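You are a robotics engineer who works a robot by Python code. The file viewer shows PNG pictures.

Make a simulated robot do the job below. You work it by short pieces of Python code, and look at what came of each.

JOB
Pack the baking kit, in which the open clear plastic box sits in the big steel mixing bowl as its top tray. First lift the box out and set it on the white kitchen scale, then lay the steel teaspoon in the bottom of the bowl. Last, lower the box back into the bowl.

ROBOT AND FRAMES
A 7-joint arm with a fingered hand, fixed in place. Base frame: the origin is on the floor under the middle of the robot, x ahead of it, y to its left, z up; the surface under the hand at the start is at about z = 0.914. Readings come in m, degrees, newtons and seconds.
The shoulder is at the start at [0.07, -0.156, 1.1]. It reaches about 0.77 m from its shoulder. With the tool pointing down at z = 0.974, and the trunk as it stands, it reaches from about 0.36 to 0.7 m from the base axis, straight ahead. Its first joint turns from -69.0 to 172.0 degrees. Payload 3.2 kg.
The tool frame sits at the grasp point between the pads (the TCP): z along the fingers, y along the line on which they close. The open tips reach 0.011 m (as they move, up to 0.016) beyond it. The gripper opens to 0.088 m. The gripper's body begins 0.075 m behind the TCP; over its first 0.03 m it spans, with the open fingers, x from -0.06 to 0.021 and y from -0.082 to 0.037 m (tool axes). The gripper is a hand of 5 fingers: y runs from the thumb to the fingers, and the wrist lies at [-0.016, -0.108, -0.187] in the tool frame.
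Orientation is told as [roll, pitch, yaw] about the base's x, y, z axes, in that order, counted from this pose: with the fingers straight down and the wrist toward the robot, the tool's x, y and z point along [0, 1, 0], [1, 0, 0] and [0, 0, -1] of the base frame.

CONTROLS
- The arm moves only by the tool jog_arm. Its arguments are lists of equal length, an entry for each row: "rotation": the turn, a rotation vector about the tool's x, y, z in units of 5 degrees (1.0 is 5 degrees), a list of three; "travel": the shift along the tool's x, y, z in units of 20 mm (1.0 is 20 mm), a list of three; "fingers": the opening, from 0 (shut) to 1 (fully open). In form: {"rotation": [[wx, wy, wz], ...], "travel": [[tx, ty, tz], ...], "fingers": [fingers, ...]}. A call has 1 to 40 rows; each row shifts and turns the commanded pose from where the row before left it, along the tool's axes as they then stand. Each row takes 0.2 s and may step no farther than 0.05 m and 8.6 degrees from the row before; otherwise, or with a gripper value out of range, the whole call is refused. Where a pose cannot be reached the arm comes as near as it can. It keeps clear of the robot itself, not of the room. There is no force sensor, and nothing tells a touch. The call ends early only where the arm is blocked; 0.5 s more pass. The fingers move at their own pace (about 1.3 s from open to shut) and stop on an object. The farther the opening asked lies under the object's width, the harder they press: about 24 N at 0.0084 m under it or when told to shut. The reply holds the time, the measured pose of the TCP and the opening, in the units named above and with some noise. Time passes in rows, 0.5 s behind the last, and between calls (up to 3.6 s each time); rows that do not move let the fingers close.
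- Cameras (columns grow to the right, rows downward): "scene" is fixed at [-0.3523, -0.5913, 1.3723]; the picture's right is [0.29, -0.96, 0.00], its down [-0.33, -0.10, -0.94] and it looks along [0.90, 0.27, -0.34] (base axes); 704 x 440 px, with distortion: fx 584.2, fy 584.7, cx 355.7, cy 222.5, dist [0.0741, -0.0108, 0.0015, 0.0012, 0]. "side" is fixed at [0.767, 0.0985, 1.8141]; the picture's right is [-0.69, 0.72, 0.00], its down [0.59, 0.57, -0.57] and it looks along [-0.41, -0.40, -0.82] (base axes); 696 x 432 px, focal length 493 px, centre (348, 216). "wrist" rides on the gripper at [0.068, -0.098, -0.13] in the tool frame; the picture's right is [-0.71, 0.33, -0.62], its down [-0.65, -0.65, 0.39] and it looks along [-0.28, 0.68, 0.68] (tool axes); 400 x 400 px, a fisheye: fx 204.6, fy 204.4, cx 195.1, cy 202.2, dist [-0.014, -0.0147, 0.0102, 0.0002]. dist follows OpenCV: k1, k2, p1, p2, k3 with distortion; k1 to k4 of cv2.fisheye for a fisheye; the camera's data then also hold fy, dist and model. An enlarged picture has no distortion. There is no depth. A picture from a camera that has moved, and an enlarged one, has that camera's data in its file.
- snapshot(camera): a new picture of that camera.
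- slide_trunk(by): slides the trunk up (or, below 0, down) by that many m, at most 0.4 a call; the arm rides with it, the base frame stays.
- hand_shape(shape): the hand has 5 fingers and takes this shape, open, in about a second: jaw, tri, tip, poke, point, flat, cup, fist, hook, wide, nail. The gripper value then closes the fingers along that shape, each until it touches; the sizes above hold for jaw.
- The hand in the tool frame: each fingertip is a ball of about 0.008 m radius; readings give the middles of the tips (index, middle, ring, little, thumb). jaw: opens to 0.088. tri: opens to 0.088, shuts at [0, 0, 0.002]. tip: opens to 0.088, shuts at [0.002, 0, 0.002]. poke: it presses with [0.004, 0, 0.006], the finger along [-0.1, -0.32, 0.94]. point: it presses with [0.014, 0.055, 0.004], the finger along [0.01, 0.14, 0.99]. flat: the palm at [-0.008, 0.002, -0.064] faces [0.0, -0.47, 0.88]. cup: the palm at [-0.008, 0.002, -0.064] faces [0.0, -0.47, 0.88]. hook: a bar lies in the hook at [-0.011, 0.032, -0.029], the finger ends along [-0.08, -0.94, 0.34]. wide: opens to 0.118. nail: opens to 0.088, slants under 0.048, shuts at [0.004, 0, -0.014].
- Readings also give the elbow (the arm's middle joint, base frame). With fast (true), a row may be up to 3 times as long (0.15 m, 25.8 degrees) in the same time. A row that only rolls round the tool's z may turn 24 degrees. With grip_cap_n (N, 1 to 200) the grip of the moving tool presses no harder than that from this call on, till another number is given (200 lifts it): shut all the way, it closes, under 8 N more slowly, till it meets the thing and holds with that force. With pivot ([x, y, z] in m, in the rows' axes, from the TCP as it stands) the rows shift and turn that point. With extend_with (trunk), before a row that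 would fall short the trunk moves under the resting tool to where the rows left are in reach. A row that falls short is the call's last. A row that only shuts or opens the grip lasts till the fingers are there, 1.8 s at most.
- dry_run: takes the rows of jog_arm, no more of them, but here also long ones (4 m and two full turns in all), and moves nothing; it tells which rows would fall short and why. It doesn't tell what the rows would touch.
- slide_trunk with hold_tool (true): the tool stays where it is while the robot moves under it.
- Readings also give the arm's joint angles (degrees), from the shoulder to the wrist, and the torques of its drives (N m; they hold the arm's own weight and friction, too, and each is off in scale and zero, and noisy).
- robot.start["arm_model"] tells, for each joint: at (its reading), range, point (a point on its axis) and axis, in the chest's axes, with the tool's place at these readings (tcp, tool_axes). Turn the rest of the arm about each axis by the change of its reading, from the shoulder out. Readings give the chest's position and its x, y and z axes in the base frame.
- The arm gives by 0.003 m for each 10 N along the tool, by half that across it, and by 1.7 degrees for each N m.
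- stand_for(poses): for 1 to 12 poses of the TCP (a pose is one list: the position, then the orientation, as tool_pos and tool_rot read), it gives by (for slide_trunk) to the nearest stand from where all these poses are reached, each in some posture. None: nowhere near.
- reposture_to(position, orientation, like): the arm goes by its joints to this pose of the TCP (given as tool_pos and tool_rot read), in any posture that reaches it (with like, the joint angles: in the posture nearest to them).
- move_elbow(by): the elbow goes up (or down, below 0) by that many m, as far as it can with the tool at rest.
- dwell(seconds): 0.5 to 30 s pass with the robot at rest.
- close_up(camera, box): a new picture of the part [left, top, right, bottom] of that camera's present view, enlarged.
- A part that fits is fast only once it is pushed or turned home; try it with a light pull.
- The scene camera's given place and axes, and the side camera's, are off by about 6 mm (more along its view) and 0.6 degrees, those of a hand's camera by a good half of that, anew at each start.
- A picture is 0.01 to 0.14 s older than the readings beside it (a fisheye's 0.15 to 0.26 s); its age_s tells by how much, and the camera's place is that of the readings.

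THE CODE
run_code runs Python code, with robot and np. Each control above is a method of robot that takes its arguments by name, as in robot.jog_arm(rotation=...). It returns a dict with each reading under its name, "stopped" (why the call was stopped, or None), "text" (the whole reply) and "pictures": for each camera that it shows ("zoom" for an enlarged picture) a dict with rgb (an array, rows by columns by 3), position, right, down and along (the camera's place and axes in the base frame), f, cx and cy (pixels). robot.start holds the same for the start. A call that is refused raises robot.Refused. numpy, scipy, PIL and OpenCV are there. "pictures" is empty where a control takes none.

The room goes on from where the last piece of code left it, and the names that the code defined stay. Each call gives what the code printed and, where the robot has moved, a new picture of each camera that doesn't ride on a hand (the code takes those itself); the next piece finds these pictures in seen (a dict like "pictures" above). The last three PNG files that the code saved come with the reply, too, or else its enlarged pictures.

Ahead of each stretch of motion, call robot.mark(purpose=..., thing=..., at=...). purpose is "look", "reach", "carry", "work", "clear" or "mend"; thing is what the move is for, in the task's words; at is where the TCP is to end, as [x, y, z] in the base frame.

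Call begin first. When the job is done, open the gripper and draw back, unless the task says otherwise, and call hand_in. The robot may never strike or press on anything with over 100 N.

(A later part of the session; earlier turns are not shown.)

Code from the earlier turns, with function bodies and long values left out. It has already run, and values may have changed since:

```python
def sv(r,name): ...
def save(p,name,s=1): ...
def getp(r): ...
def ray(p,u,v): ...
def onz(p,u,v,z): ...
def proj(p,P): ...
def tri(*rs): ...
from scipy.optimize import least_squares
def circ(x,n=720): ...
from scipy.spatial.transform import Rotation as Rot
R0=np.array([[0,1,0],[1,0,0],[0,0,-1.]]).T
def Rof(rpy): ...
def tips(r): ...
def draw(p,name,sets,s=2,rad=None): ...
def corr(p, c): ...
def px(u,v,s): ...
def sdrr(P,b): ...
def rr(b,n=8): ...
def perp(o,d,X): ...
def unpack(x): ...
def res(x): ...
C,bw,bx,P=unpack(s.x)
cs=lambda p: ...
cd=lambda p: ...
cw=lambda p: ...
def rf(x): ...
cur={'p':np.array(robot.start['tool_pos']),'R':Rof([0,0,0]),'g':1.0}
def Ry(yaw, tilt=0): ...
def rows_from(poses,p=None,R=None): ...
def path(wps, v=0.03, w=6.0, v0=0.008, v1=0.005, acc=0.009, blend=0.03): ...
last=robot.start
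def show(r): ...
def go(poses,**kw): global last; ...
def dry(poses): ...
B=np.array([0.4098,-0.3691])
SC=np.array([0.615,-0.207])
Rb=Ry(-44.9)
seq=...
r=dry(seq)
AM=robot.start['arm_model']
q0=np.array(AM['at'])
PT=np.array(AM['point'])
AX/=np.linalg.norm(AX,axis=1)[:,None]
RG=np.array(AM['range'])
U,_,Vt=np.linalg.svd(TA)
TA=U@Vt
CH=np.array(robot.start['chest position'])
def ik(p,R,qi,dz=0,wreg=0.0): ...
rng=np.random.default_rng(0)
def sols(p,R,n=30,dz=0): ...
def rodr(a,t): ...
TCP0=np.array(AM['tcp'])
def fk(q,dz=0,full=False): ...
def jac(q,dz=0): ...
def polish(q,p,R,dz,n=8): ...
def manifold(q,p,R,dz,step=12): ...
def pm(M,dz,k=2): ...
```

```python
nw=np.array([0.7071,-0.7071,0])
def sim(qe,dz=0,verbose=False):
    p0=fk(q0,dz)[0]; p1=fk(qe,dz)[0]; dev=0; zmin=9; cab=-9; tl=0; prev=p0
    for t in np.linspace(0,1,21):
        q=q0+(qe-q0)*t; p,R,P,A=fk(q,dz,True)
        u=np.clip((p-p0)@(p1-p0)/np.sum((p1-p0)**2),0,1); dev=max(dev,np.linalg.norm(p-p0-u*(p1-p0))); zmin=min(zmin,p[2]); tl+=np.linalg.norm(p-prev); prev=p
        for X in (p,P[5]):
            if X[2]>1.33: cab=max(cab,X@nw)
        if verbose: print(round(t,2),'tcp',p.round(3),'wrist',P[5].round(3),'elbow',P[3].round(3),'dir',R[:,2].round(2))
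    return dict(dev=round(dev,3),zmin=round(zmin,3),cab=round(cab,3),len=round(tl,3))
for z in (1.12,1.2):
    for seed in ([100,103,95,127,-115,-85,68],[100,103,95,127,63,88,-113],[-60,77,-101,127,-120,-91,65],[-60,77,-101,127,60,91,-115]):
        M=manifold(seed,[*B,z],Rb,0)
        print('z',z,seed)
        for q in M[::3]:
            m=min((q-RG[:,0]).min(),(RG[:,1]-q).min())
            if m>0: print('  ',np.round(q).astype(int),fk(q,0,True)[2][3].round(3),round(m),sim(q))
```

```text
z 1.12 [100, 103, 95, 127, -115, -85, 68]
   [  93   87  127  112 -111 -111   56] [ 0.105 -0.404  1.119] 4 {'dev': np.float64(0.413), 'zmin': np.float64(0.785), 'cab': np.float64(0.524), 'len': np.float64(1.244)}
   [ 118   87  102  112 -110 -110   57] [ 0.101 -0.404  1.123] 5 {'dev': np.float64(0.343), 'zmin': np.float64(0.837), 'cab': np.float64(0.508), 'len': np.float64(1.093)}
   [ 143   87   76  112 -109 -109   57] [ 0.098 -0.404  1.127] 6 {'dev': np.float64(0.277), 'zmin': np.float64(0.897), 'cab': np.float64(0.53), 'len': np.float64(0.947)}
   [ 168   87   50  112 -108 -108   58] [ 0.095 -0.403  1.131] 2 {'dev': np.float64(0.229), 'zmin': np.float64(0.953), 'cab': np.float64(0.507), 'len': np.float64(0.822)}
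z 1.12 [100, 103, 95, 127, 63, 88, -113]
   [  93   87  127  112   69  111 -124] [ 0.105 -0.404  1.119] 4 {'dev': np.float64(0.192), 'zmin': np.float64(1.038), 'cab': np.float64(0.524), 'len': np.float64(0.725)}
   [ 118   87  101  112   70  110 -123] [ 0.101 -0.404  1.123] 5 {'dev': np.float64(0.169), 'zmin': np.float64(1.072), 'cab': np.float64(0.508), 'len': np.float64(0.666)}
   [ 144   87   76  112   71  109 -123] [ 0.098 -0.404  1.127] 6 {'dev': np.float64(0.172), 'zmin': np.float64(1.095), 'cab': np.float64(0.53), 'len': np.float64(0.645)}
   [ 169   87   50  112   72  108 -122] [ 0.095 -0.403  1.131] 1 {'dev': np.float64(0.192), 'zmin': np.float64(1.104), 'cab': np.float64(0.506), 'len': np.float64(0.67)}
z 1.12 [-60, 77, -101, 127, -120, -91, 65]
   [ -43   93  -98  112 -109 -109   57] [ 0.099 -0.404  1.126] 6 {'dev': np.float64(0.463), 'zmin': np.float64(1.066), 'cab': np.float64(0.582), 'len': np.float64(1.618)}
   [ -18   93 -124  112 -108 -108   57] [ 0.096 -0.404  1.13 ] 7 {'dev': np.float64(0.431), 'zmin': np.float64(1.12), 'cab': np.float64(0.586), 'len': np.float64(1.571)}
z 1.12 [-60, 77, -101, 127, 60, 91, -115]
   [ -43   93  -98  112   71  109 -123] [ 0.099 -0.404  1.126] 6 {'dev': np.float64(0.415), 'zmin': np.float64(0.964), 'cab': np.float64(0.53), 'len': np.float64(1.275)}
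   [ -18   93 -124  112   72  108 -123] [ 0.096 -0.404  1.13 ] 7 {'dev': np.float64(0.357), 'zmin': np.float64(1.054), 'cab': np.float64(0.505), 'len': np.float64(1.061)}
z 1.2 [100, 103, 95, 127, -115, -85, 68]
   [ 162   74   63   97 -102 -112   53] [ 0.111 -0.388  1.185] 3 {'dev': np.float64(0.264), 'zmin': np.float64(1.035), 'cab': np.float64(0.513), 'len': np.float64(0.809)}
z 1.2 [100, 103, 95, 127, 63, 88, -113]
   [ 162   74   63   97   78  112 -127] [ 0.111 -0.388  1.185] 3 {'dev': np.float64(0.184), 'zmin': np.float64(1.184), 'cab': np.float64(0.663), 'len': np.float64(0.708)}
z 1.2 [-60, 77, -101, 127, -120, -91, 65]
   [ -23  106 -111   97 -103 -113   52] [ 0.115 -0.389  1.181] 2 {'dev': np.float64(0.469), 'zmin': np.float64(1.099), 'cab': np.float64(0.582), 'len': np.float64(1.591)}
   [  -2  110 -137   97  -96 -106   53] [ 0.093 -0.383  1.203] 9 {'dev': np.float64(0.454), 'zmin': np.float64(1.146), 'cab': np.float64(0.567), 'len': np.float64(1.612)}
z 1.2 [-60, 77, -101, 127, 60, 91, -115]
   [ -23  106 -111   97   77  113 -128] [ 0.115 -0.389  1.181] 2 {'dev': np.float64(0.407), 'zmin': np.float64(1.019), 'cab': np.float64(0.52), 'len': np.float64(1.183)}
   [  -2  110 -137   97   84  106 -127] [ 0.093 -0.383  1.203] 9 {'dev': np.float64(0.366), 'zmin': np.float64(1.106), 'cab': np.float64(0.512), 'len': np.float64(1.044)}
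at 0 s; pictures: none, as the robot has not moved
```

```python
def sim2(qe,dz=0,n=15):
    p0=fk(q0,dz)[0]; p1=fk(qe,dz)[0]; ps=np.array([fk(q0+(qe-q0)*t,dz)[0] for t in np.linspace(0,1,n)])
    u=np.clip((ps-p0)@(p1-p0)/np.sum((p1-p0)**2),0,1); dev=np.linalg.norm(ps-p0-u[:,None]*(p1-p0),axis=1).max()
    return dev,ps[:,2].min(),np.linalg.norm(np.diff(ps,axis=0),axis=1).sum(),p1
import time
t0=time.time(); out=[]
for dz in (0,0.1):
  for pos in ([0.41,-0.369,1.13],[0.41,-0.369,1.18],[0.45,-0.3,1.14],[0.5,-0.25,1.14],[0.5,-0.33,1.16],[0.55,-0.25,1.16]):
    for yaw in (-45,-20):
      for tilt in (0,-20):
        R=Ry(yaw,tilt)
        M=manifold([130,60,60,105,-100,-85,70],pos,R,dz)
        best=None
        for q in M:
            m=min((q-RG[:,0]).min(),(RG[:,1]-q).min())
            if m<4 or q[2]<0 or q[5]>0: continue
            dev,zm,L,p1=sim2(q,dz)
            if np.linalg.norm(p1-pos)>0.003: continue
            if best is None or L<best[0]: best=(L,dev,zm,q,m)
        if best: print(dz,pos,yaw,tilt,'L %.2f dev %.2f zmin %.2f'%best[:3],np.round(best[3]).astype(int),round(best[4]),fk(best[3],dz,True)[2][3].round(2))
print(time.time()-t0)
```

```text
0 [0.41, -0.369, 1.13] -45 0 L 0.84 dev 0.24 zmin 0.95 [ 162   85   57  110 -107 -109   57] 6 [ 0.1  -0.4   1.14]
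0 [0.41, -0.369, 1.13] -45 -20 L 0.97 dev 0.27 zmin 0.88 [ 165   97   55  129 -128 -106   59] 5 [ 0.08 -0.41  1.09]
0 [0.41, -0.369, 1.13] -20 0 L 0.86 dev 0.24 zmin 0.95 [ 162   92   61  108 -100 -101   31] 8 [ 0.09 -0.41  1.11]
0 [0.41, -0.369, 1.13] -20 -20 L 1.00 dev 0.27 zmin 0.89 [ 165  110   63  127 -116  -93   30] 5 [ 0.07 -0.4   1.04]
0 [0.41, -0.369, 1.18] -45 0 L 0.81 dev 0.25 zmin 1.02 [ 164   77   59  101 -102 -111   54] 4 [ 0.11 -0.39  1.17]
0 [0.41, -0.369, 1.18] -45 -20 L 0.96 dev 0.30 zmin 0.92 [ 160   88   66  121 -122 -107   57] 8 [ 0.09 -0.4   1.13]
0 [0.41, -0.369, 1.18] -20 0 L 0.82 dev 0.26 zmin 1.02 [ 164   83   63   99  -95 -103   29] 6 [ 0.1  -0.4   1.15]
0 [0.41, -0.369, 1.18] -20 -20 L 0.99 dev 0.30 zmin 0.93 [ 160   99   72  119 -109  -94   31] 10 [ 0.07 -0.41  1.08]
0 [0.45, -0.3, 1.14] -45 0 L 0.77 dev 0.23 zmin 1.00 [ 164   66   48  106  -95 -100   70] 6 [ 0.12 -0.38  1.21]
0 [0.45, -0.3, 1.14] -45 -20 L 0.89 dev 0.25 zmin 0.91 [ 160   75   54  124 -118 -102   77] 10 [ 0.11 -0.39  1.17]
0 [0.45, -0.3, 1.14] -20 0 L 0.80 dev 0.23 zmin 0.99 [165  76  50 107 -92 -93  44] 5 [ 0.11 -0.39  1.17]
0 [0.45, -0.3, 1.14] -20 -20 L 0.94 dev 0.26 zmin 0.90 [ 162   93   58  127 -114  -88   48] 8 [ 0.09 -0.41  1.11]
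0 [0.5, -0.25, 1.14] -45 0 L 0.69 dev 0.24 zmin 1.09 [165  43  35  96 -79 -85  74] 5 [ 0.14 -0.31  1.28]
0 [0.5, -0.25, 1.14] -45 -20 L 0.74 dev 0.24 zmin 1.01 [ 165   50   39  114 -104  -88   89] 5 [ 0.14 -0.33  1.26]
0 [0.5, -0.25, 1.14] -20 0 L 0.74 dev 0.24 zmin 1.04 [163  58  43  99 -83 -80  50] 7 [ 0.13 -0.36  1.24]
0 [0.5, -0.25, 1.14] -20 -20 L 0.84 dev 0.25 zmin 0.94 [ 163   73   47  120 -110  -78   62] 7 [ 0.11 -0.39  1.18]
0 [0.5, -0.33, 1.16] -45 0 L 0.66 dev 0.19 zmin 1.09 [163  54  39  88 -88 -89  61] 7 [ 0.14 -0.35  1.25]
0 [0.5, -0.33, 1.16] -45 -20 L 0.77 dev 0.21 zmin 0.99 [ 163   66   44  109 -114  -90   73] 7 [ 0.12 -0.37  1.21]
0 [0.5, -0.33, 1.16] -20 0 L 0.68 dev 0.19 zmin 1.08 [165  63  41  89 -84 -82  35] 5 [ 0.12 -0.37  1.22]
0 [0.5, -0.33, 1.16] -20 -20 L 0.86 dev 0.23 zmin 0.94 [ 158   83   57  111 -111  -79   44] 12 [ 0.1  -0.4   1.14]
0 [0.55, -0.25, 1.16] -45 0 L 0.64 dev 0.24 zmin 1.16 [165  13   9  78 -45 -66  57] 5 [ 0.16 -0.21  1.33]
0 [0.55, -0.25, 1.16] -45 -20 L 0.66 dev 0.21 zmin 1.09 [163  35  33  98 -96 -77  85] 7 [ 0.15 -0.29  1.29]
0 [0.55, -0.25, 1.16] -20 0 L 0.65 dev 0.23 zmin 1.15 [166  33  22  82 -58 -64  38] 4 [ 0.15 -0.28  1.3 ]
0 [0.55, -0.25, 1.16] -20 -20 L 0.74 dev 0.23 zmin 1.02 [ 163   58   40  106 -103  -67   61] 7 [ 0.13 -0.36  1.23]
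0.1 [0.41, -0.369, 1.13] -45 0 L 0.88 dev 0.20 zmin 0.95 [ 164  102   44  123 -121 -105   59] 6 [ 0.08 -0.4   1.16]
0.1 [0.41, -0.369, 1.13] -45 -20 L 1.06 dev 0.25 zmin 0.89 [ 161  116   44  140 -148 -100   57] 4 [ 0.06 -0.39  1.1 ]
0.1 [0.41, -0.369, 1.13] -20 0 L 0.91 dev 0.20 zmin 0.96 [ 164  111   51  121 -114  -97   30] 6 [ 0.07 -0.4   1.13]
0.1 [0.41, -0.369, 1.13] -20 -20 L 1.08 dev 0.25 zmin 0.90 [ 161  132   55  137 -131  -85   24] 7 [ 0.04 -0.36  1.05]
0.1 [0.41, -0.369, 1.18] -45 0 L 0.88 dev 0.23 zmin 0.99 [ 160   93   55  117 -113 -106   59] 9 [ 0.09 -0.41  1.2 ]
0.1 [0.41, -0.369, 1.18] -45 -20 L 1.02 dev 0.27 zmin 0.93 [ 159  106   53  135 -136 -103   59] 9 [ 0.07 -0.4   1.15]
0.1 [0.41, -0.369, 1.18] -20 0 L 0.89 dev 0.23 zmin 1.00 [ 160  101   59  115 -106  -98   31] 10 [ 0.08 -0.41  1.17]
0.1 [0.41, -0.369, 1.18] -20 -20 L 1.05 dev 0.27 zmin 0.94 [ 160  120   62  133 -122  -88   28] 10 [ 0.05 -0.38  1.1 ]
0.1 [0.45, -0.3, 1.14] -45 0 L 0.82 dev 0.21 zmin 0.99 [ 159   78   42  120 -107  -95   78] 11 [ 0.11 -0.4   1.26]
0.1 [0.45, -0.3, 1.14] -45 -20 L 0.90 dev 0.23 zmin 0.93 [ 160   84   37  135 -132  -97   86] 9 [ 0.11 -0.4   1.23]
0.1 [0.45, -0.3, 1.14] -20 0 L 0.85 dev 0.20 zmin 0.98 [ 160   91   45  121 -106  -88   48] 10 [ 0.09 -0.41  1.21]
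0.1 [0.45, -0.3, 1.14] -20 -20 L 1.00 dev 0.23 zmin 0.91 [ 160  111   44  138 -132  -83   47] 6 [ 0.06 -0.4   1.13]
0.1 [0.5, -0.25, 1.14] -45 0 L 0.69 dev 0.22 zmin 1.10 [165  44  23 109 -85 -71  86] 5 [ 0.14 -0.32  1.37]
0.1 [0.5, -0.25, 1.14] -45 -20 L 0.73 dev 0.22 zmin 1.04 [ 162   48   26  124 -113  -79  105] 8 [ 0.15 -0.33  1.36]
0.1 [0.5, -0.25, 1.14] -20 0 L 0.74 dev 0.23 zmin 1.05 [165  63  29 113 -93 -69  59] 5 [ 0.13 -0.37  1.31]
0.1 [0.5, -0.25, 1.14] -20 -20 L 0.86 dev 0.25 zmin 0.96 [ 164   82   31  131 -127  -72   71] 6 [ 0.11 -0.4   1.24]
0.1 [0.5, -0.33, 1.16] -45 0 L 0.67 dev 0.19 zmin 1.09 [166  60  26 103 -95 -79  72] 4 [ 0.13 -0.37  1.32]
0.1 [0.5, -0.33, 1.16] -45 -20 L 0.78 dev 0.20 zmin 1.00 [ 164   72   29  121 -125  -85   84] 6 [ 0.12 -0.39  1.28]
0.1 [0.5, -0.33, 1.16] -20 0 L 0.72 dev 0.18 zmin 1.06 [163  76  35 104 -97 -76  42] 7 [ 0.11 -0.39  1.27]
0.1 [0.5, -0.33, 1.16] -20 -20 L 0.89 dev 0.21 zmin 0.96 [ 161   97   42  123 -126  -73   48] 9 [ 0.09 -0.41  1.18]
0.1 [0.55, -0.25, 1.16] -45 0 L 0.64 dev 0.22 zmin 1.16 [163  10   3  93 -48 -50  68] 7 [ 0.17 -0.2   1.42]
0.1 [0.55, -0.25, 1.16] -45 -20 L 0.60 dev 0.18 zmin 1.15 [165  18  12 110 -91 -55 104] 5 [ 0.16 -0.23  1.42]
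0.1 [0.55, -0.25, 1.16] -20 0 L 0.65 dev 0.21 zmin 1.15 [165  34  13  97 -64 -48  48] 5 [ 0.15 -0.29  1.4 ]
0.1 [0.55, -0.25, 1.16] -20 -20 L 0.74 dev 0.22 zmin 1.04 [ 164   61   26  117 -117  -58   76] 6 [ 0.13 -0.37  1.32]
4.053622007369995
at 0 s; pictures: none, as the robot has not moved
```

```python
from scipy.optimize import minimize
def cost(q):
    dev,zm,L,p1=sim2(q,0,13); R=fk(q)[1]
    ang=Rot.from_matrix(Rb.T@R).magnitude()
    m=min((q-RG[:,0]).min(),(RG[:,1]-q).min())
    pen=max(0,dev-0.18)*20+max(0,(min(p1[2],1.307)-0.04)-zm)*20+max(0,1.12-zm)*20+max(0,8-m)*0.05
    return L+np.linalg.norm(p1-[*B,1.06])+0.15*ang+pen
best=None
for s0 in ([163,54,39,88,-88,-89,61],[160,40,30,90,-80,-70,70],[160,70,45,90,-90,-100,55]):
    s_=minimize(cost,np.array(s0,float),method='Nelder-Mead',options=dict(maxfev=1500,initial_simplex=np.array(s0,float)+np.r_[np.zeros((1,7)),np.eye(7)*-8]))
    p1,R1=fk(s_.x); print(round(s_.fun,3),s_.x.round(),p1,Rot.from_matrix(R1@R0.T).as_euler('xyz',degrees=True).round(1),sim2(s_.x)[:3])
    if best is None or s_.fun<best.fun: best=s_
print(sim(best.x,0,True))
```

```text
0.704 [162.  57.  25.  70. -85. -75.  42.] [ 0.516  -0.4662  1.1255] [  0.   -0.  -44.9] (np.float64(0.11536992570043814), np.float64(1.120287638060681), np.float64(0.5457833138806052))
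0.725 [157.  61.  37.  69. -92. -80.  41.] [ 0.5146 -0.4658  1.1339] [ -0.   -0.  -44.9] (np.float64(0.11748660719875412), np.float64(1.1199171170359024), np.float64(0.5641968618904436))
0.705 [162.  57.  26.  72. -86. -76.  43.] [ 0.518  -0.4544  1.1279] [ -0.   -0.  -44.9] (np.float64(0.11781990595376418), np.float64(1.1194515199044996), np.float64(0.5515925814794137))
0.0 tcp [ 0.263 -0.369  1.307] wrist [ 0.156 -0.385  1.494] elbow [ 0.166 -0.13   1.329] dir [-0. -0. -1.]
0.05 tcp [ 0.297 -0.407  1.287] wrist [ 0.181 -0.415  1.47 ] elbow [ 0.168 -0.146  1.329] dir [ 0.05 -0.07 -1.  ]
0.1 tcp [ 0.332 -0.44   1.267] wrist [ 0.206 -0.44   1.443] elbow [ 0.17  -0.161  1.328] dir [ 0.11 -0.13 -0.99]
0.15 tcp [ 0.368 -0.468  1.248] wrist [ 0.231 -0.461  1.415] elbow [ 0.171 -0.176  1.327] dir [ 0.17 -0.18 -0.97]
0.2 tcp [ 0.404 -0.491  1.229] wrist [ 0.255 -0.477  1.386] elbow [ 0.172 -0.191  1.325] dir [ 0.24 -0.22 -0.94]
0.25 tcp [ 0.438 -0.51   1.213] wrist [ 0.279 -0.487  1.358] elbow [ 0.173 -0.205  1.322] dir [ 0.3  -0.27 -0.92]
0.3 tcp [ 0.47  -0.524  1.198] wrist [ 0.302 -0.493  1.331] elbow [ 0.173 -0.219  1.319] dir [ 0.36 -0.3  -0.88]
0.35 tcp [ 0.5   -0.535  1.186] wrist [ 0.324 -0.495  1.306] elbow [ 0.173 -0.232  1.314] dir [ 0.41 -0.34 -0.85]
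0.4 tcp [ 0.526 -0.543  1.176] wrist [ 0.345 -0.493  1.284] elbow [ 0.173 -0.244  1.31 ] dir [ 0.44 -0.37 -0.82]
0.45 tcp [ 0.548 -0.549  1.167] wrist [ 0.365 -0.487  1.265] elbow [ 0.172 -0.256  1.305] dir [ 0.46 -0.4  -0.79]
0.5 tcp [ 0.565 -0.553  1.159] wrist [ 0.383 -0.479  1.25 ] elbow [ 0.171 -0.268  1.299] dir [ 0.47 -0.43 -0.77]
0.55 tcp [ 0.579 -0.554  1.153] wrist [ 0.4   -0.468  1.239] elbow [ 0.169 -0.279  1.294] dir [ 0.46 -0.45 -0.77]
0.6 tcp [ 0.587 -0.554  1.146] wrist [ 0.414 -0.457  1.232] elbow [ 0.167 -0.289  1.288] dir [ 0.44 -0.46 -0.77]
0.65 tcp [ 0.592 -0.552  1.14 ] wrist [ 0.427 -0.445  1.23 ] elbow [ 0.165 -0.299  1.282] dir [ 0.4  -0.46 -0.79]
0.7 tcp [ 0.592 -0.547  1.134] wrist [ 0.436 -0.433  1.232] elbow [ 0.162 -0.309  1.275] dir [ 0.36 -0.44 -0.82]
0.75 tcp [ 0.588 -0.539  1.129] wrist [ 0.443 -0.422  1.239] elbow [ 0.16  -0.318  1.268] dir [ 0.31 -0.41 -0.86]
0.8 tcp [ 0.581 -0.529  1.124] wrist [ 0.447 -0.413  1.248] elbow [ 0.156 -0.327  1.261] dir [ 0.25 -0.36 -0.9 ]
0.85 tcp [ 0.57  -0.516  1.121] wrist [ 0.448 -0.406  1.261] elbow [ 0.152 -0.335  1.254] dir [ 0.19 -0.29 -0.94]
0.9 tcp [ 0.556 -0.501  1.12 ] wrist [ 0.445 -0.401  1.277] elbow [ 0.148 -0.343  1.246] dir [ 0.13 -0.2  -0.97]
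0.95 tcp [ 0.538 -0.484  1.121] wrist [ 0.439 -0.4    1.294] elbow [ 0.144 -0.351  1.239] dir [ 0.07 -0.1  -0.99]
1.0 tcp [ 0.516 -0.466  1.125] wrist [ 0.428 -0.402  1.312] elbow [ 0.139 -0.358  1.23 ] dir [ 0.  0. -1.]
{'dev': np.float64(0.115), 'zmin': np.float64(1.12), 'cab': np.float64(0.562), 'len': np.float64(0.546)}
at 0 s; pictures: none, as the robot has not moved
```

```python
pe=np.array([0.508,-0.46,1.125])
M=manifold([160,58,30,72,-88,-78,43],pe,Rb,0,step=3)
qe=min(M,key=lambda q:abs(q[0]-156)); print(qe.round(1),sim2(qe),sim(qe))
assert sim2(qe)[1]>1.09
robot.mark(purpose='reach',thing='open clear plastic box',at=[0.41,-0.369,0.982])
r=robot.hand_shape(shape='wide'); show(r)
try:
    r=robot.reposture_to(position=pe.tolist(),orientation=[0,0,-44.9],like=qe.tolist()); last=r; print(r['text'])
    cur.update(p=pe,R=Rb,g=1.0)
except robot.Refused as e: print('refused',e)
```

```text
[155.7  65.5  41.8  74.3 -97.4 -83.1  43.1] (np.float64(0.12466591178922397), np.float64(1.086350240909671), np.float64(0.5937401261970306), array([ 0.508, -0.46 ,  1.125])) {'dev': np.float64(0.125), 'zmin': np.float64(1.086), 'cab': np.float64(0.535), 'len': np.float64(0.594)}
Traceback (most recent call last):
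  File "code15", line 5, in <module>
    assert sim2(qe)[1]>1.09
           ^^^^^^^^^^^^^^^^
AssertionError
at 0 s; pictures: none, as the robot has not moved
```

```python
pe=np.array([0.512,-0.463,1.128])
M=manifold([160,58,30,72,-88,-78,43],pe,Rb,0,step=2)
qe=min(M,key=lambda q:abs(q[0]-160)); print(qe.round(1),sim2(qe),sim(qe))
assert sim2(qe)[1]>1.10
robot.mark(purpose='reach',thing='open clear plastic box',at=[0.41,-0.369,0.982])
r=robot.hand_shape(shape='wide'); show(r)
try:
    r=robot.reposture_to(position=pe.tolist(),orientation=[0,0,-44.9],like=qe.tolist()); last=r; print(r['text'])
    cur.update(p=pe,R=Rb,g=1.0)
except robot.Refused as e: print('refused',e)
```

```text
[160.   60.7  32.2  71.9 -90.9 -78.9  42.3] (np.float64(0.11567598879558552), np.float64(1.1141621944290945), np.float64(0.5586842397617017), array([ 0.512, -0.463,  1.128])) {'dev': np.float64(0.116), 'zmin': np.float64(1.114), 'cab': np.float64(0.55), 'len': np.float64(0.559)}
{'t': 0.9, 'stopped': None, 'tool_pos': [0.2635, -0.3697, 1.3072], 'tool_rot': [0.0, 0.1, 0.0], 'gripper_width': 0.1165, 'joint angles': [155.5, -12.1, -105.6, 78.2, -115.4, 115.0, 104.3], 'elbow': [0.1656, -0.131, 1.3253], 'trunk travel left (down, up)': [-0.725, 0.115]}
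tips [[0.0088, 0.0638, -0.0106], [-0.0105, 0.0662, -0.0051], [-0.0287, 0.0625, -0.0085], [-0.0483, 0.0587, -0.0286], [-0.0009, -0.0679, -0.0035]]
t: 5.8
tool_pos: [0.5116, -0.4635, 1.1288]
tool_rot: [0.0, -0.3, -44.7]
gripper_width: 0.1173
shape: wide
fingertips: [[0.0086, 0.0655, -0.011], [-0.0102, 0.0664, -0.0056], [-0.0283, 0.0663, -0.0102], [-0.0473, 0.059, -0.0288], [0.0007, -0.0682, -0.0037]]
joint angles: [161.4, 60.0, 30.3, 72.4, -90.0, -78.4, 42.4]
joint torques: [9.28, -8.61, 5.55, -2.39, -0.53, 0.57, 0.01]
elbow: [0.1365, -0.3607, 1.221]
trunk travel left (down, up): [-0.725, 0.115]
chest position: [-0.0009, -0.0026, 1.0997]
chest axes: [[1.0, 0.0, -0.0004], [0.0, 1.0, 0.0019], [0.0004, -0.0019, 1.0]]
at 6 s; pictures: scene, side
```

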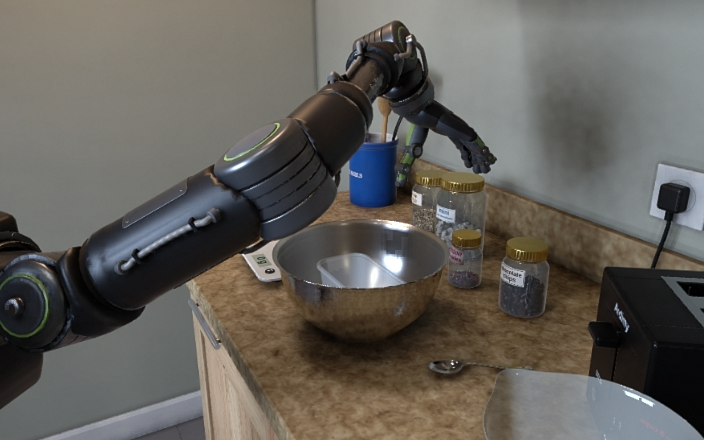

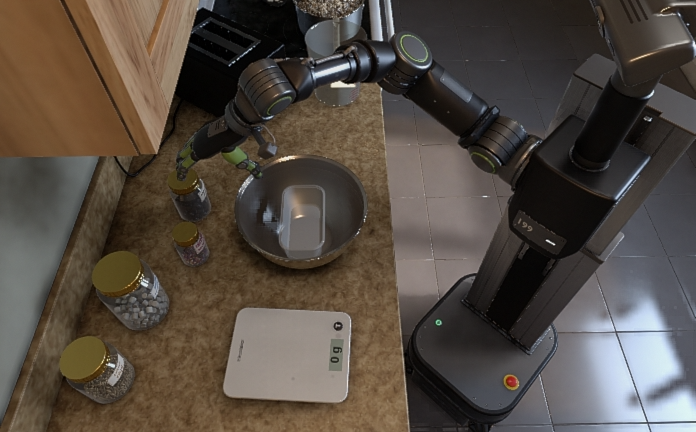

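```python
seq=[([*B,1.08],Rb,1),([*B,0.983],Rb,1),([*B,1.11],Rb,1),([*SC,1.11],Rb,1),([*SC,0.975],Rb,1),([*SC,1.1],Rb,1),([0.34,-0.55,1.1],Ry(17),1),([0.337,-0.553,0.915],Ry(17),1),([0.337,-0.553,1.09],Ry(17),1),([*B,1.09],Ry(17),1),([*B,0.93],Ry(17),1),([*B,1.1],Ry(17),1),([*SC,1.1],Rb,1)]
r=dry(seq)
P1=path([([*B,1.09],Rb,1),([*B,1.03],Rb,1)],blend=0.035)
for p_ in P1: print(p_[0])
r=dry(P1)
a=getp(robot.close_up(camera='side',box=[160,100,300,200])); draw(cd(a),'a.png',[tips(last)])
a=getp(robot.close_up(camera='scene',box=[360,80,520,200])); draw(cs(a),'b.png',[tips(last)])
a=getp(robot.snapshot(camera='wrist')); draw(cw(a),'c.png',[tips(last),rr(bx),circ(bw,100)])
```

```text
every row is in reach
fingertips at the last pose, as now bent (base frame): [[0.667, -0.246, 1.111], [0.655, -0.261, 1.106], [0.642, -0.273, 1.11], [0.623, -0.283, 1.129], [0.567, -0.159, 1.104]]
[ 0.5066 -0.458   1.126 ]
[ 0.495  -0.4474  1.1217]
[ 0.4773 -0.4311  1.1151]
[ 0.4569 -0.4124  1.1075]
[ 0.4365 -0.3937  1.0999]
[ 0.4199 -0.3784  1.0885]
[ 0.4112 -0.3704  1.0688]
[ 0.4098 -0.3691  1.0482]
[ 0.4098 -0.3691  1.0348]
[ 0.4098 -0.3691  1.03  ]
every row is in reach
fingertips at the last pose, as now bent (base frame): [[0.462, -0.409, 1.041], [0.449, -0.423, 1.036], [0.437, -0.435, 1.04], [0.418, -0.445, 1.059], [0.362, -0.321, 1.034]]
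at 6 s; pictures: scene, side, a.png, b.png, c.png
```

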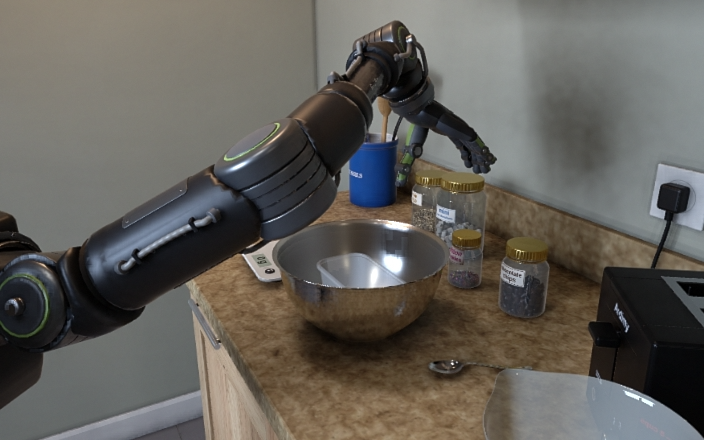

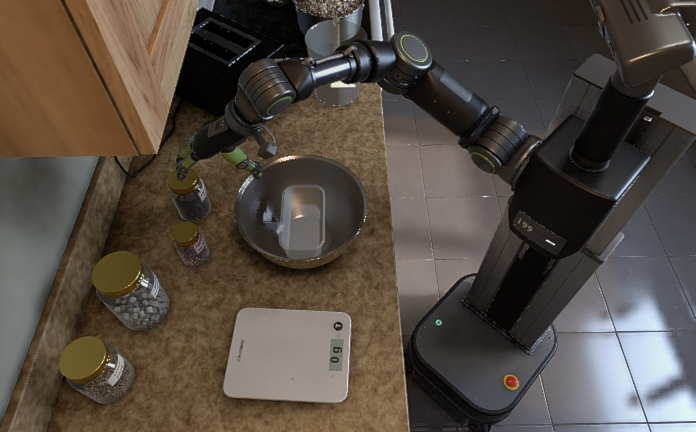

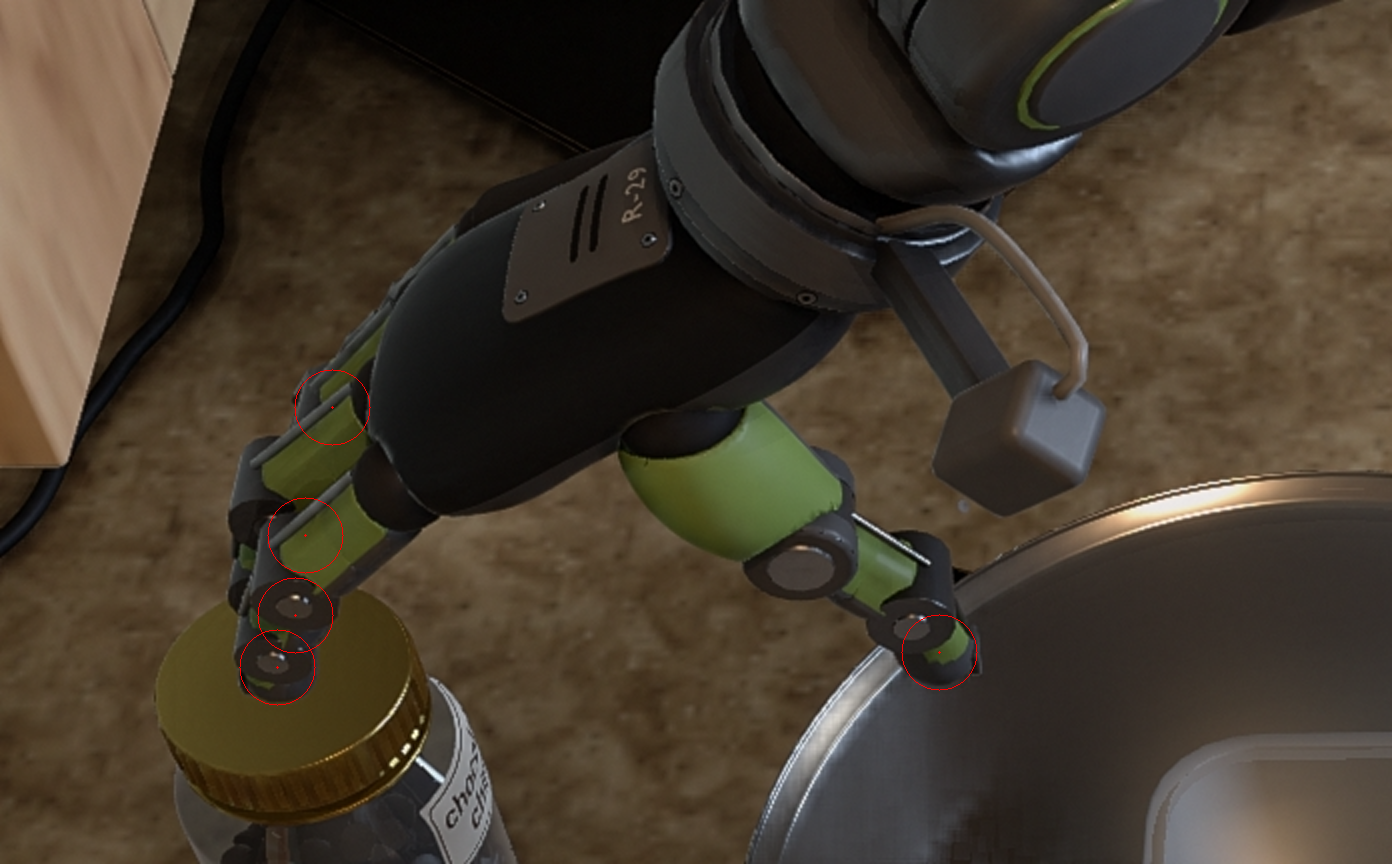

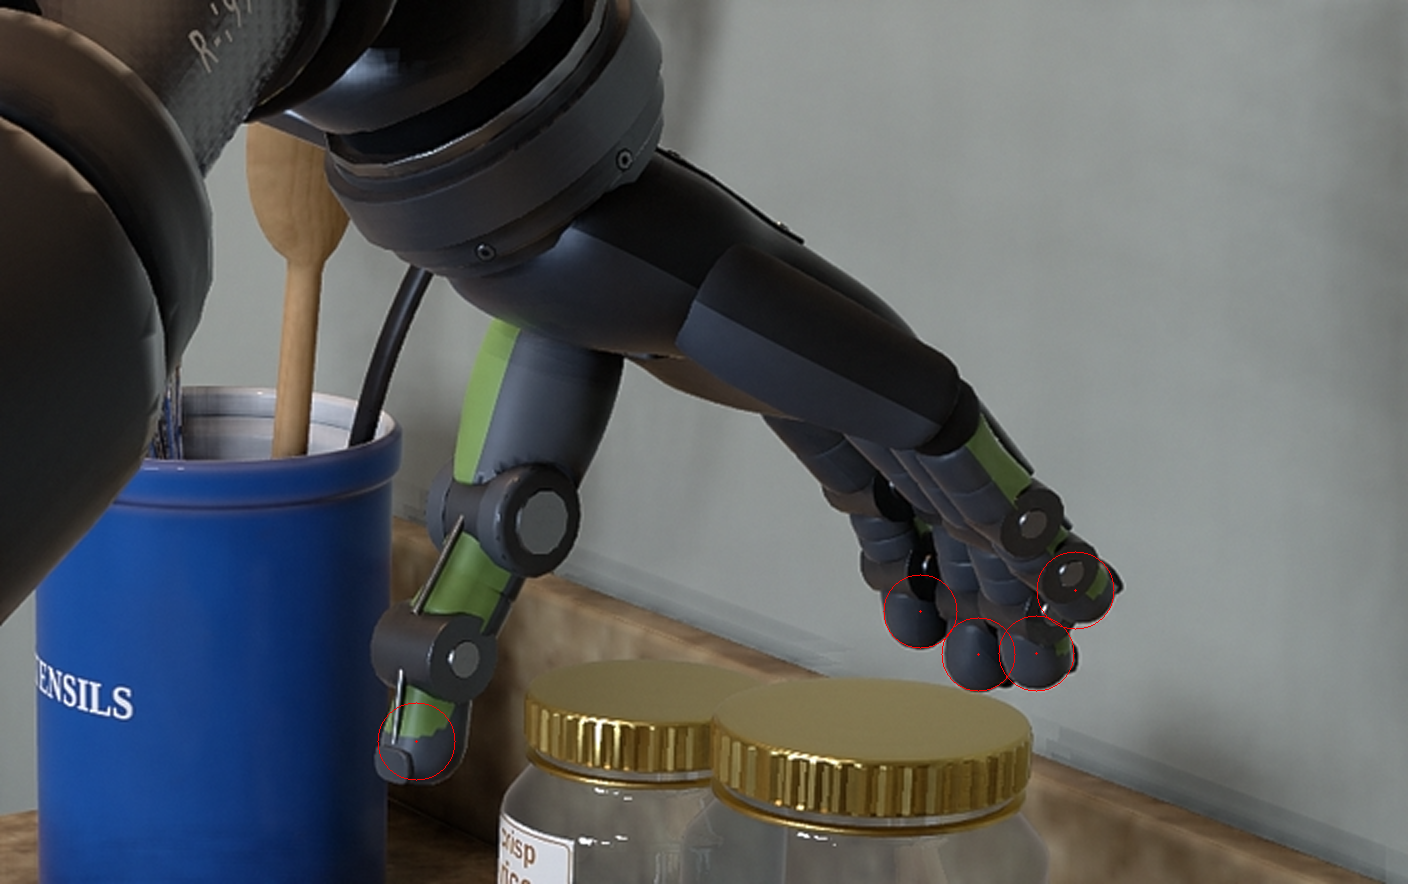

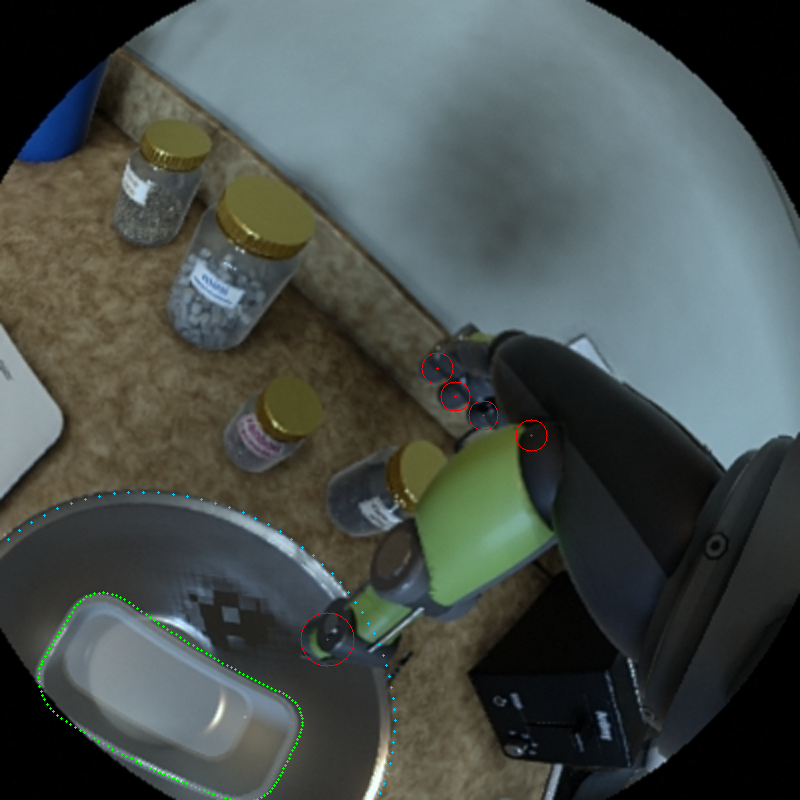

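```python
robot.mark(purpose='reach',thing='open clear plastic box',at=[0.41,-0.369,0.986])
P1=path([([*B,1.09],Rb,1),([*B,0.986],Rb,1)],blend=0.035,v=0.026,v1=0.004,acc=0.006)
r=go(P1)
def look3(sb=None,cb=None,wb=None,extra=[]):
    global A1,A2,A3
    if sb: A1=getp(robot.close_up(camera='side',box=sb)); draw(cd(A1),'a.png',[tips(last)]+extra)
    if cb: A2=getp(robot.close_up(camera='scene',box=cb)); draw(cs(A2),'b.png',[tips(last)]+extra)
    if wb: A3=getp(robot.close_up(camera='wrist',box=wb)); draw(cw(A3),'c.png',[tips(last)]+extra,s=3)
look3([235,150,375,270],[280,190,440,300],[70,130,300,360],[rr(bx)])
```

```text
{'t': 8.7, 'stopped': None, 'tool_pos': [0.4095, -0.3686, 0.9855], 'tool_rot': [0.0, -0.3, -44.7], 'gripper_width': 0.1173, 'joint angles': [143.6, 105.0, 55.9, 127.1, -123.9, -96.9, 62.0], 'elbow': [0.0566, -0.4016, 1.0616], 'trunk travel left (down, up)': [-0.725, 0.115]}
tips [[0.0086, 0.0655, -0.011], [-0.0102, 0.0664, -0.0056], [-0.0283, 0.0663, -0.0102], [-0.0473, 0.059, -0.0288], [0.0007, -0.0682, -0.0037]]
err [-0.0003  0.0005 -0.0005] [-0.3     0.0005 -0.2   ]
at 9 s; pictures: scene, side, a.png, b.png, c.png
```

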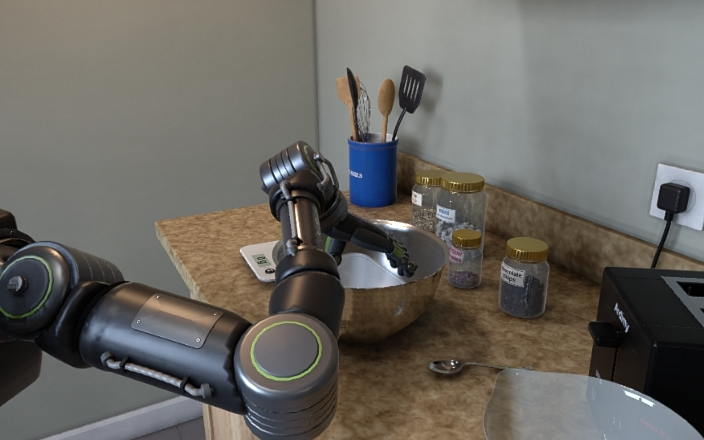

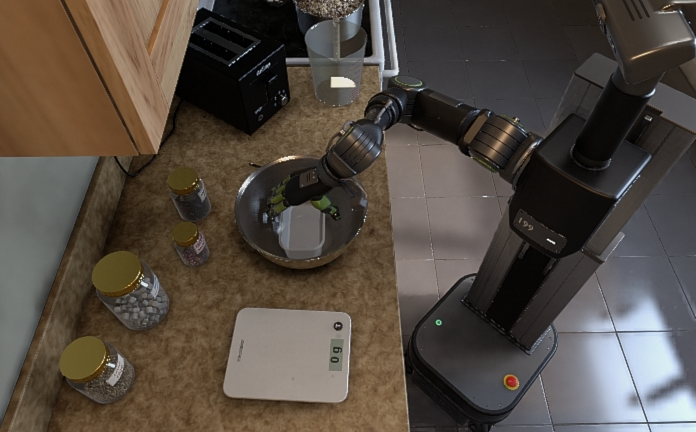

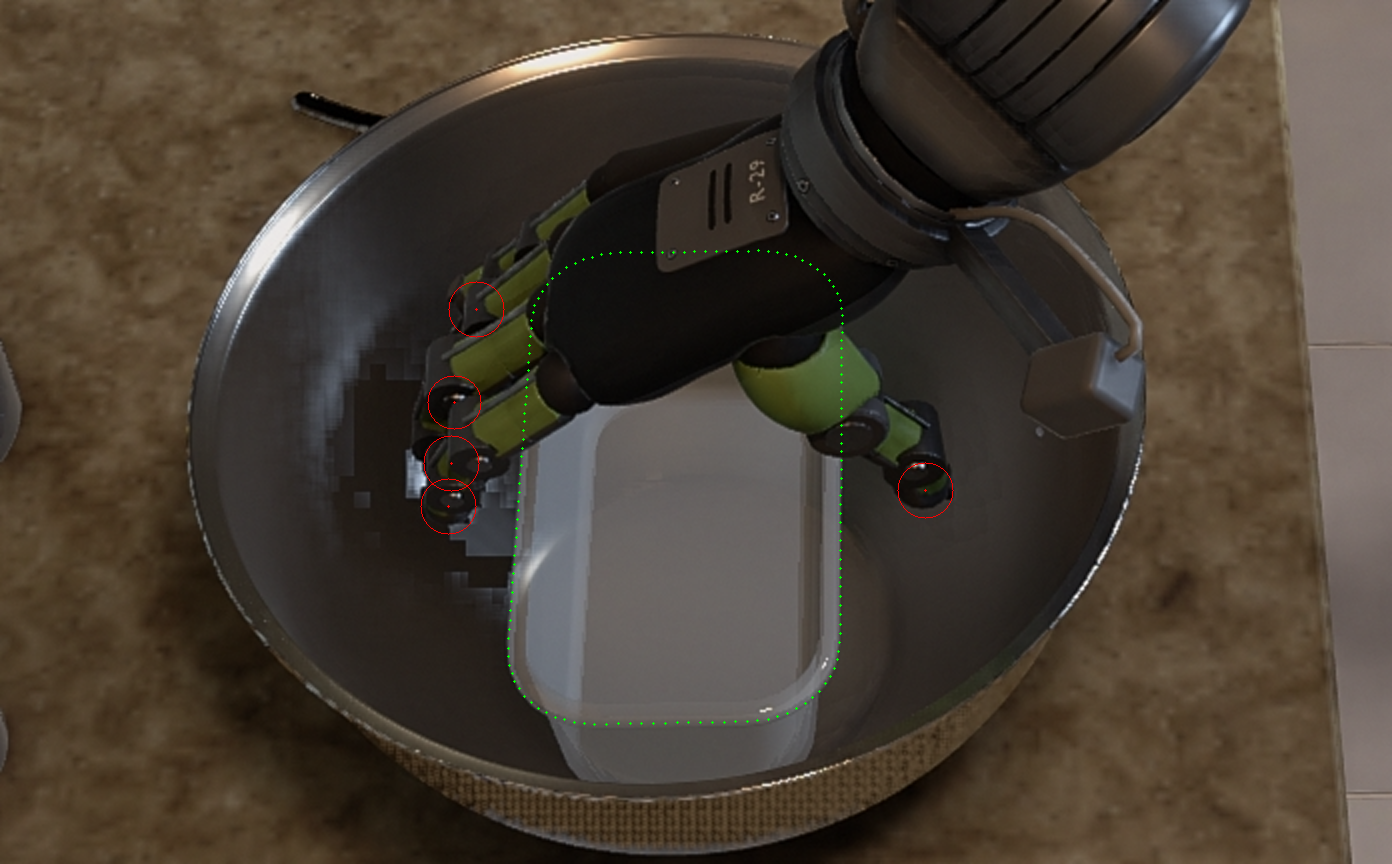

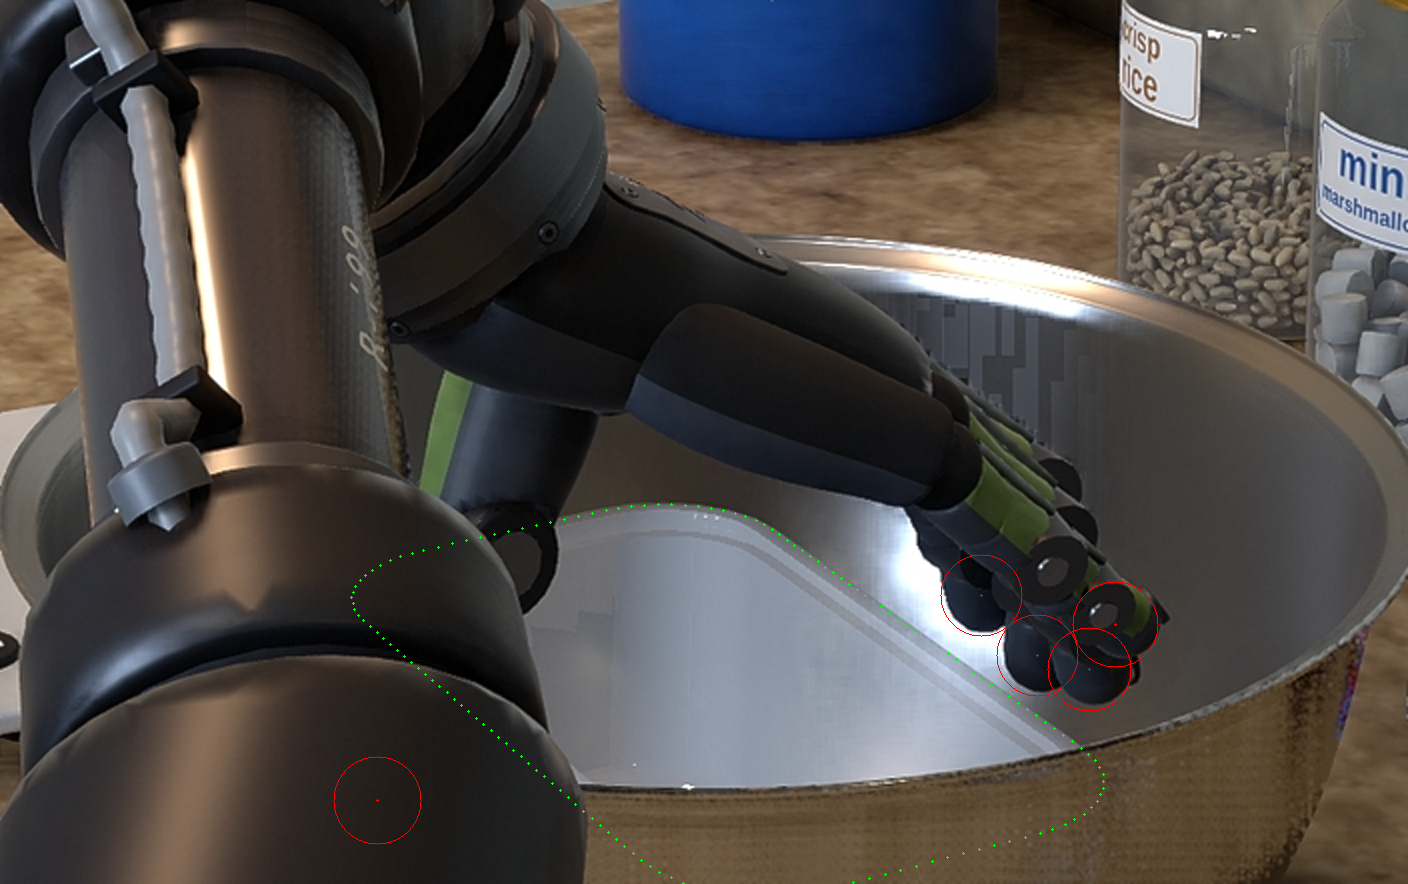

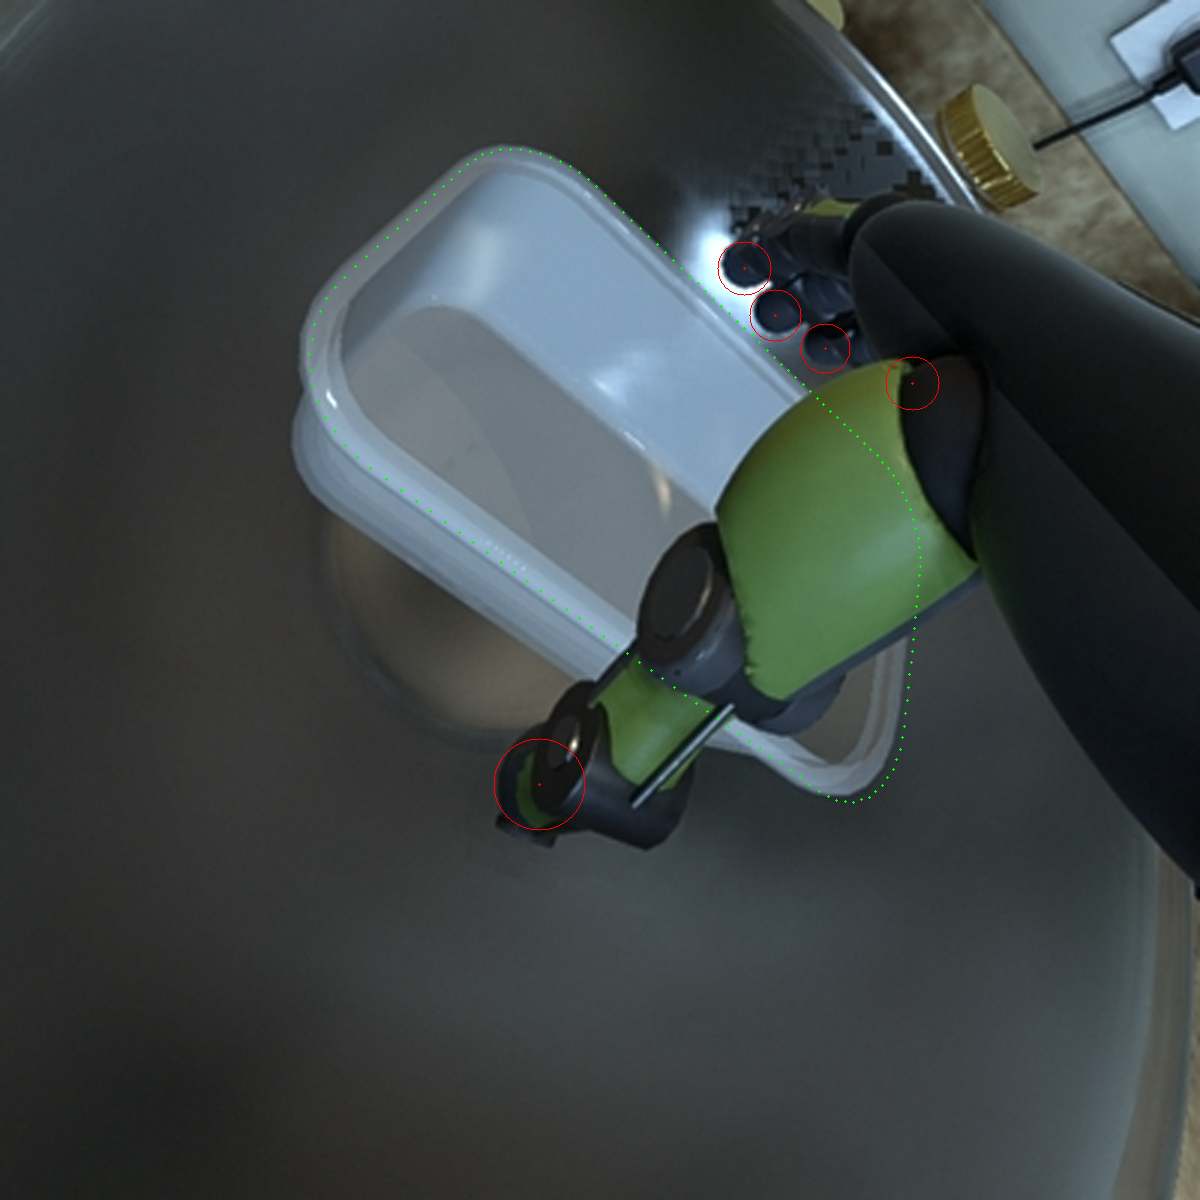

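```python
r=go([(cur['p'],Rb,0.0)],grip_cap_n=8)
print(r['text'])
look3([235,150,375,270],[280,190,440,300],[70,130,300,360],[rr(bx)])
```

```text
{'t': 10.5, 'stopped': None, 'tool_pos': [0.4092, -0.3685, 0.9859], 'tool_rot': [0.0, -0.2, -44.7], 'gripper_width': 0.0908, 'joint angles': [143.7, 104.9, 55.9, 127.1, -123.7, -96.9, 62.0], 'elbow': [0.0566, -0.4016, 1.0616], 'trunk travel left (down, up)': [-0.725, 0.115]}
tips [[0.0085, 0.0531, -0.0031], [-0.0099, 0.0478, 0.0029], [-0.0283, 0.0541, -0.0022], [-0.0465, 0.0485, -0.0218], [0.0002, -0.0544, 0.0025]]
err [-0.0006  0.0006 -0.0001] [-0.2     0.0003 -0.2   ]
t: 10.5
tool_pos: [0.4092, -0.3685, 0.9859]
tool_rot: [0.0, -0.2, -44.7]
gripper_width: 0.0908
shape: wide
fingertips: [[0.0085, 0.0531, -0.0031], [-0.0099, 0.0478, 0.0029], [-0.0283, 0.0541, -0.0022], [-0.0465, 0.0485, -0.0218], [0.0002, -0.0544, 0.0025]]
joint angles: [143.7, 104.9, 55.9, 127.1, -123.7, -96.9, 62.0]
joint torques: [5.54, -6.93, 5.78, 0.05, -0.57, 0.33, -0.01]
elbow: [0.0566, -0.4016, 1.0616]
joints allow a turn about the tool's z of: [170.0, -210.0]
trunk travel left (down, up): [-0.725, 0.115]
chest position: [0.0, -0.0019, 1.1034]
chest axes: [[1.0, 0.0, 0.0001], [0.0, 1.0, 0.0018], [-0.0001, -0.0018, 1.0]]
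at 10 s; pictures: scene, side, a.png, b.png, c.png
```

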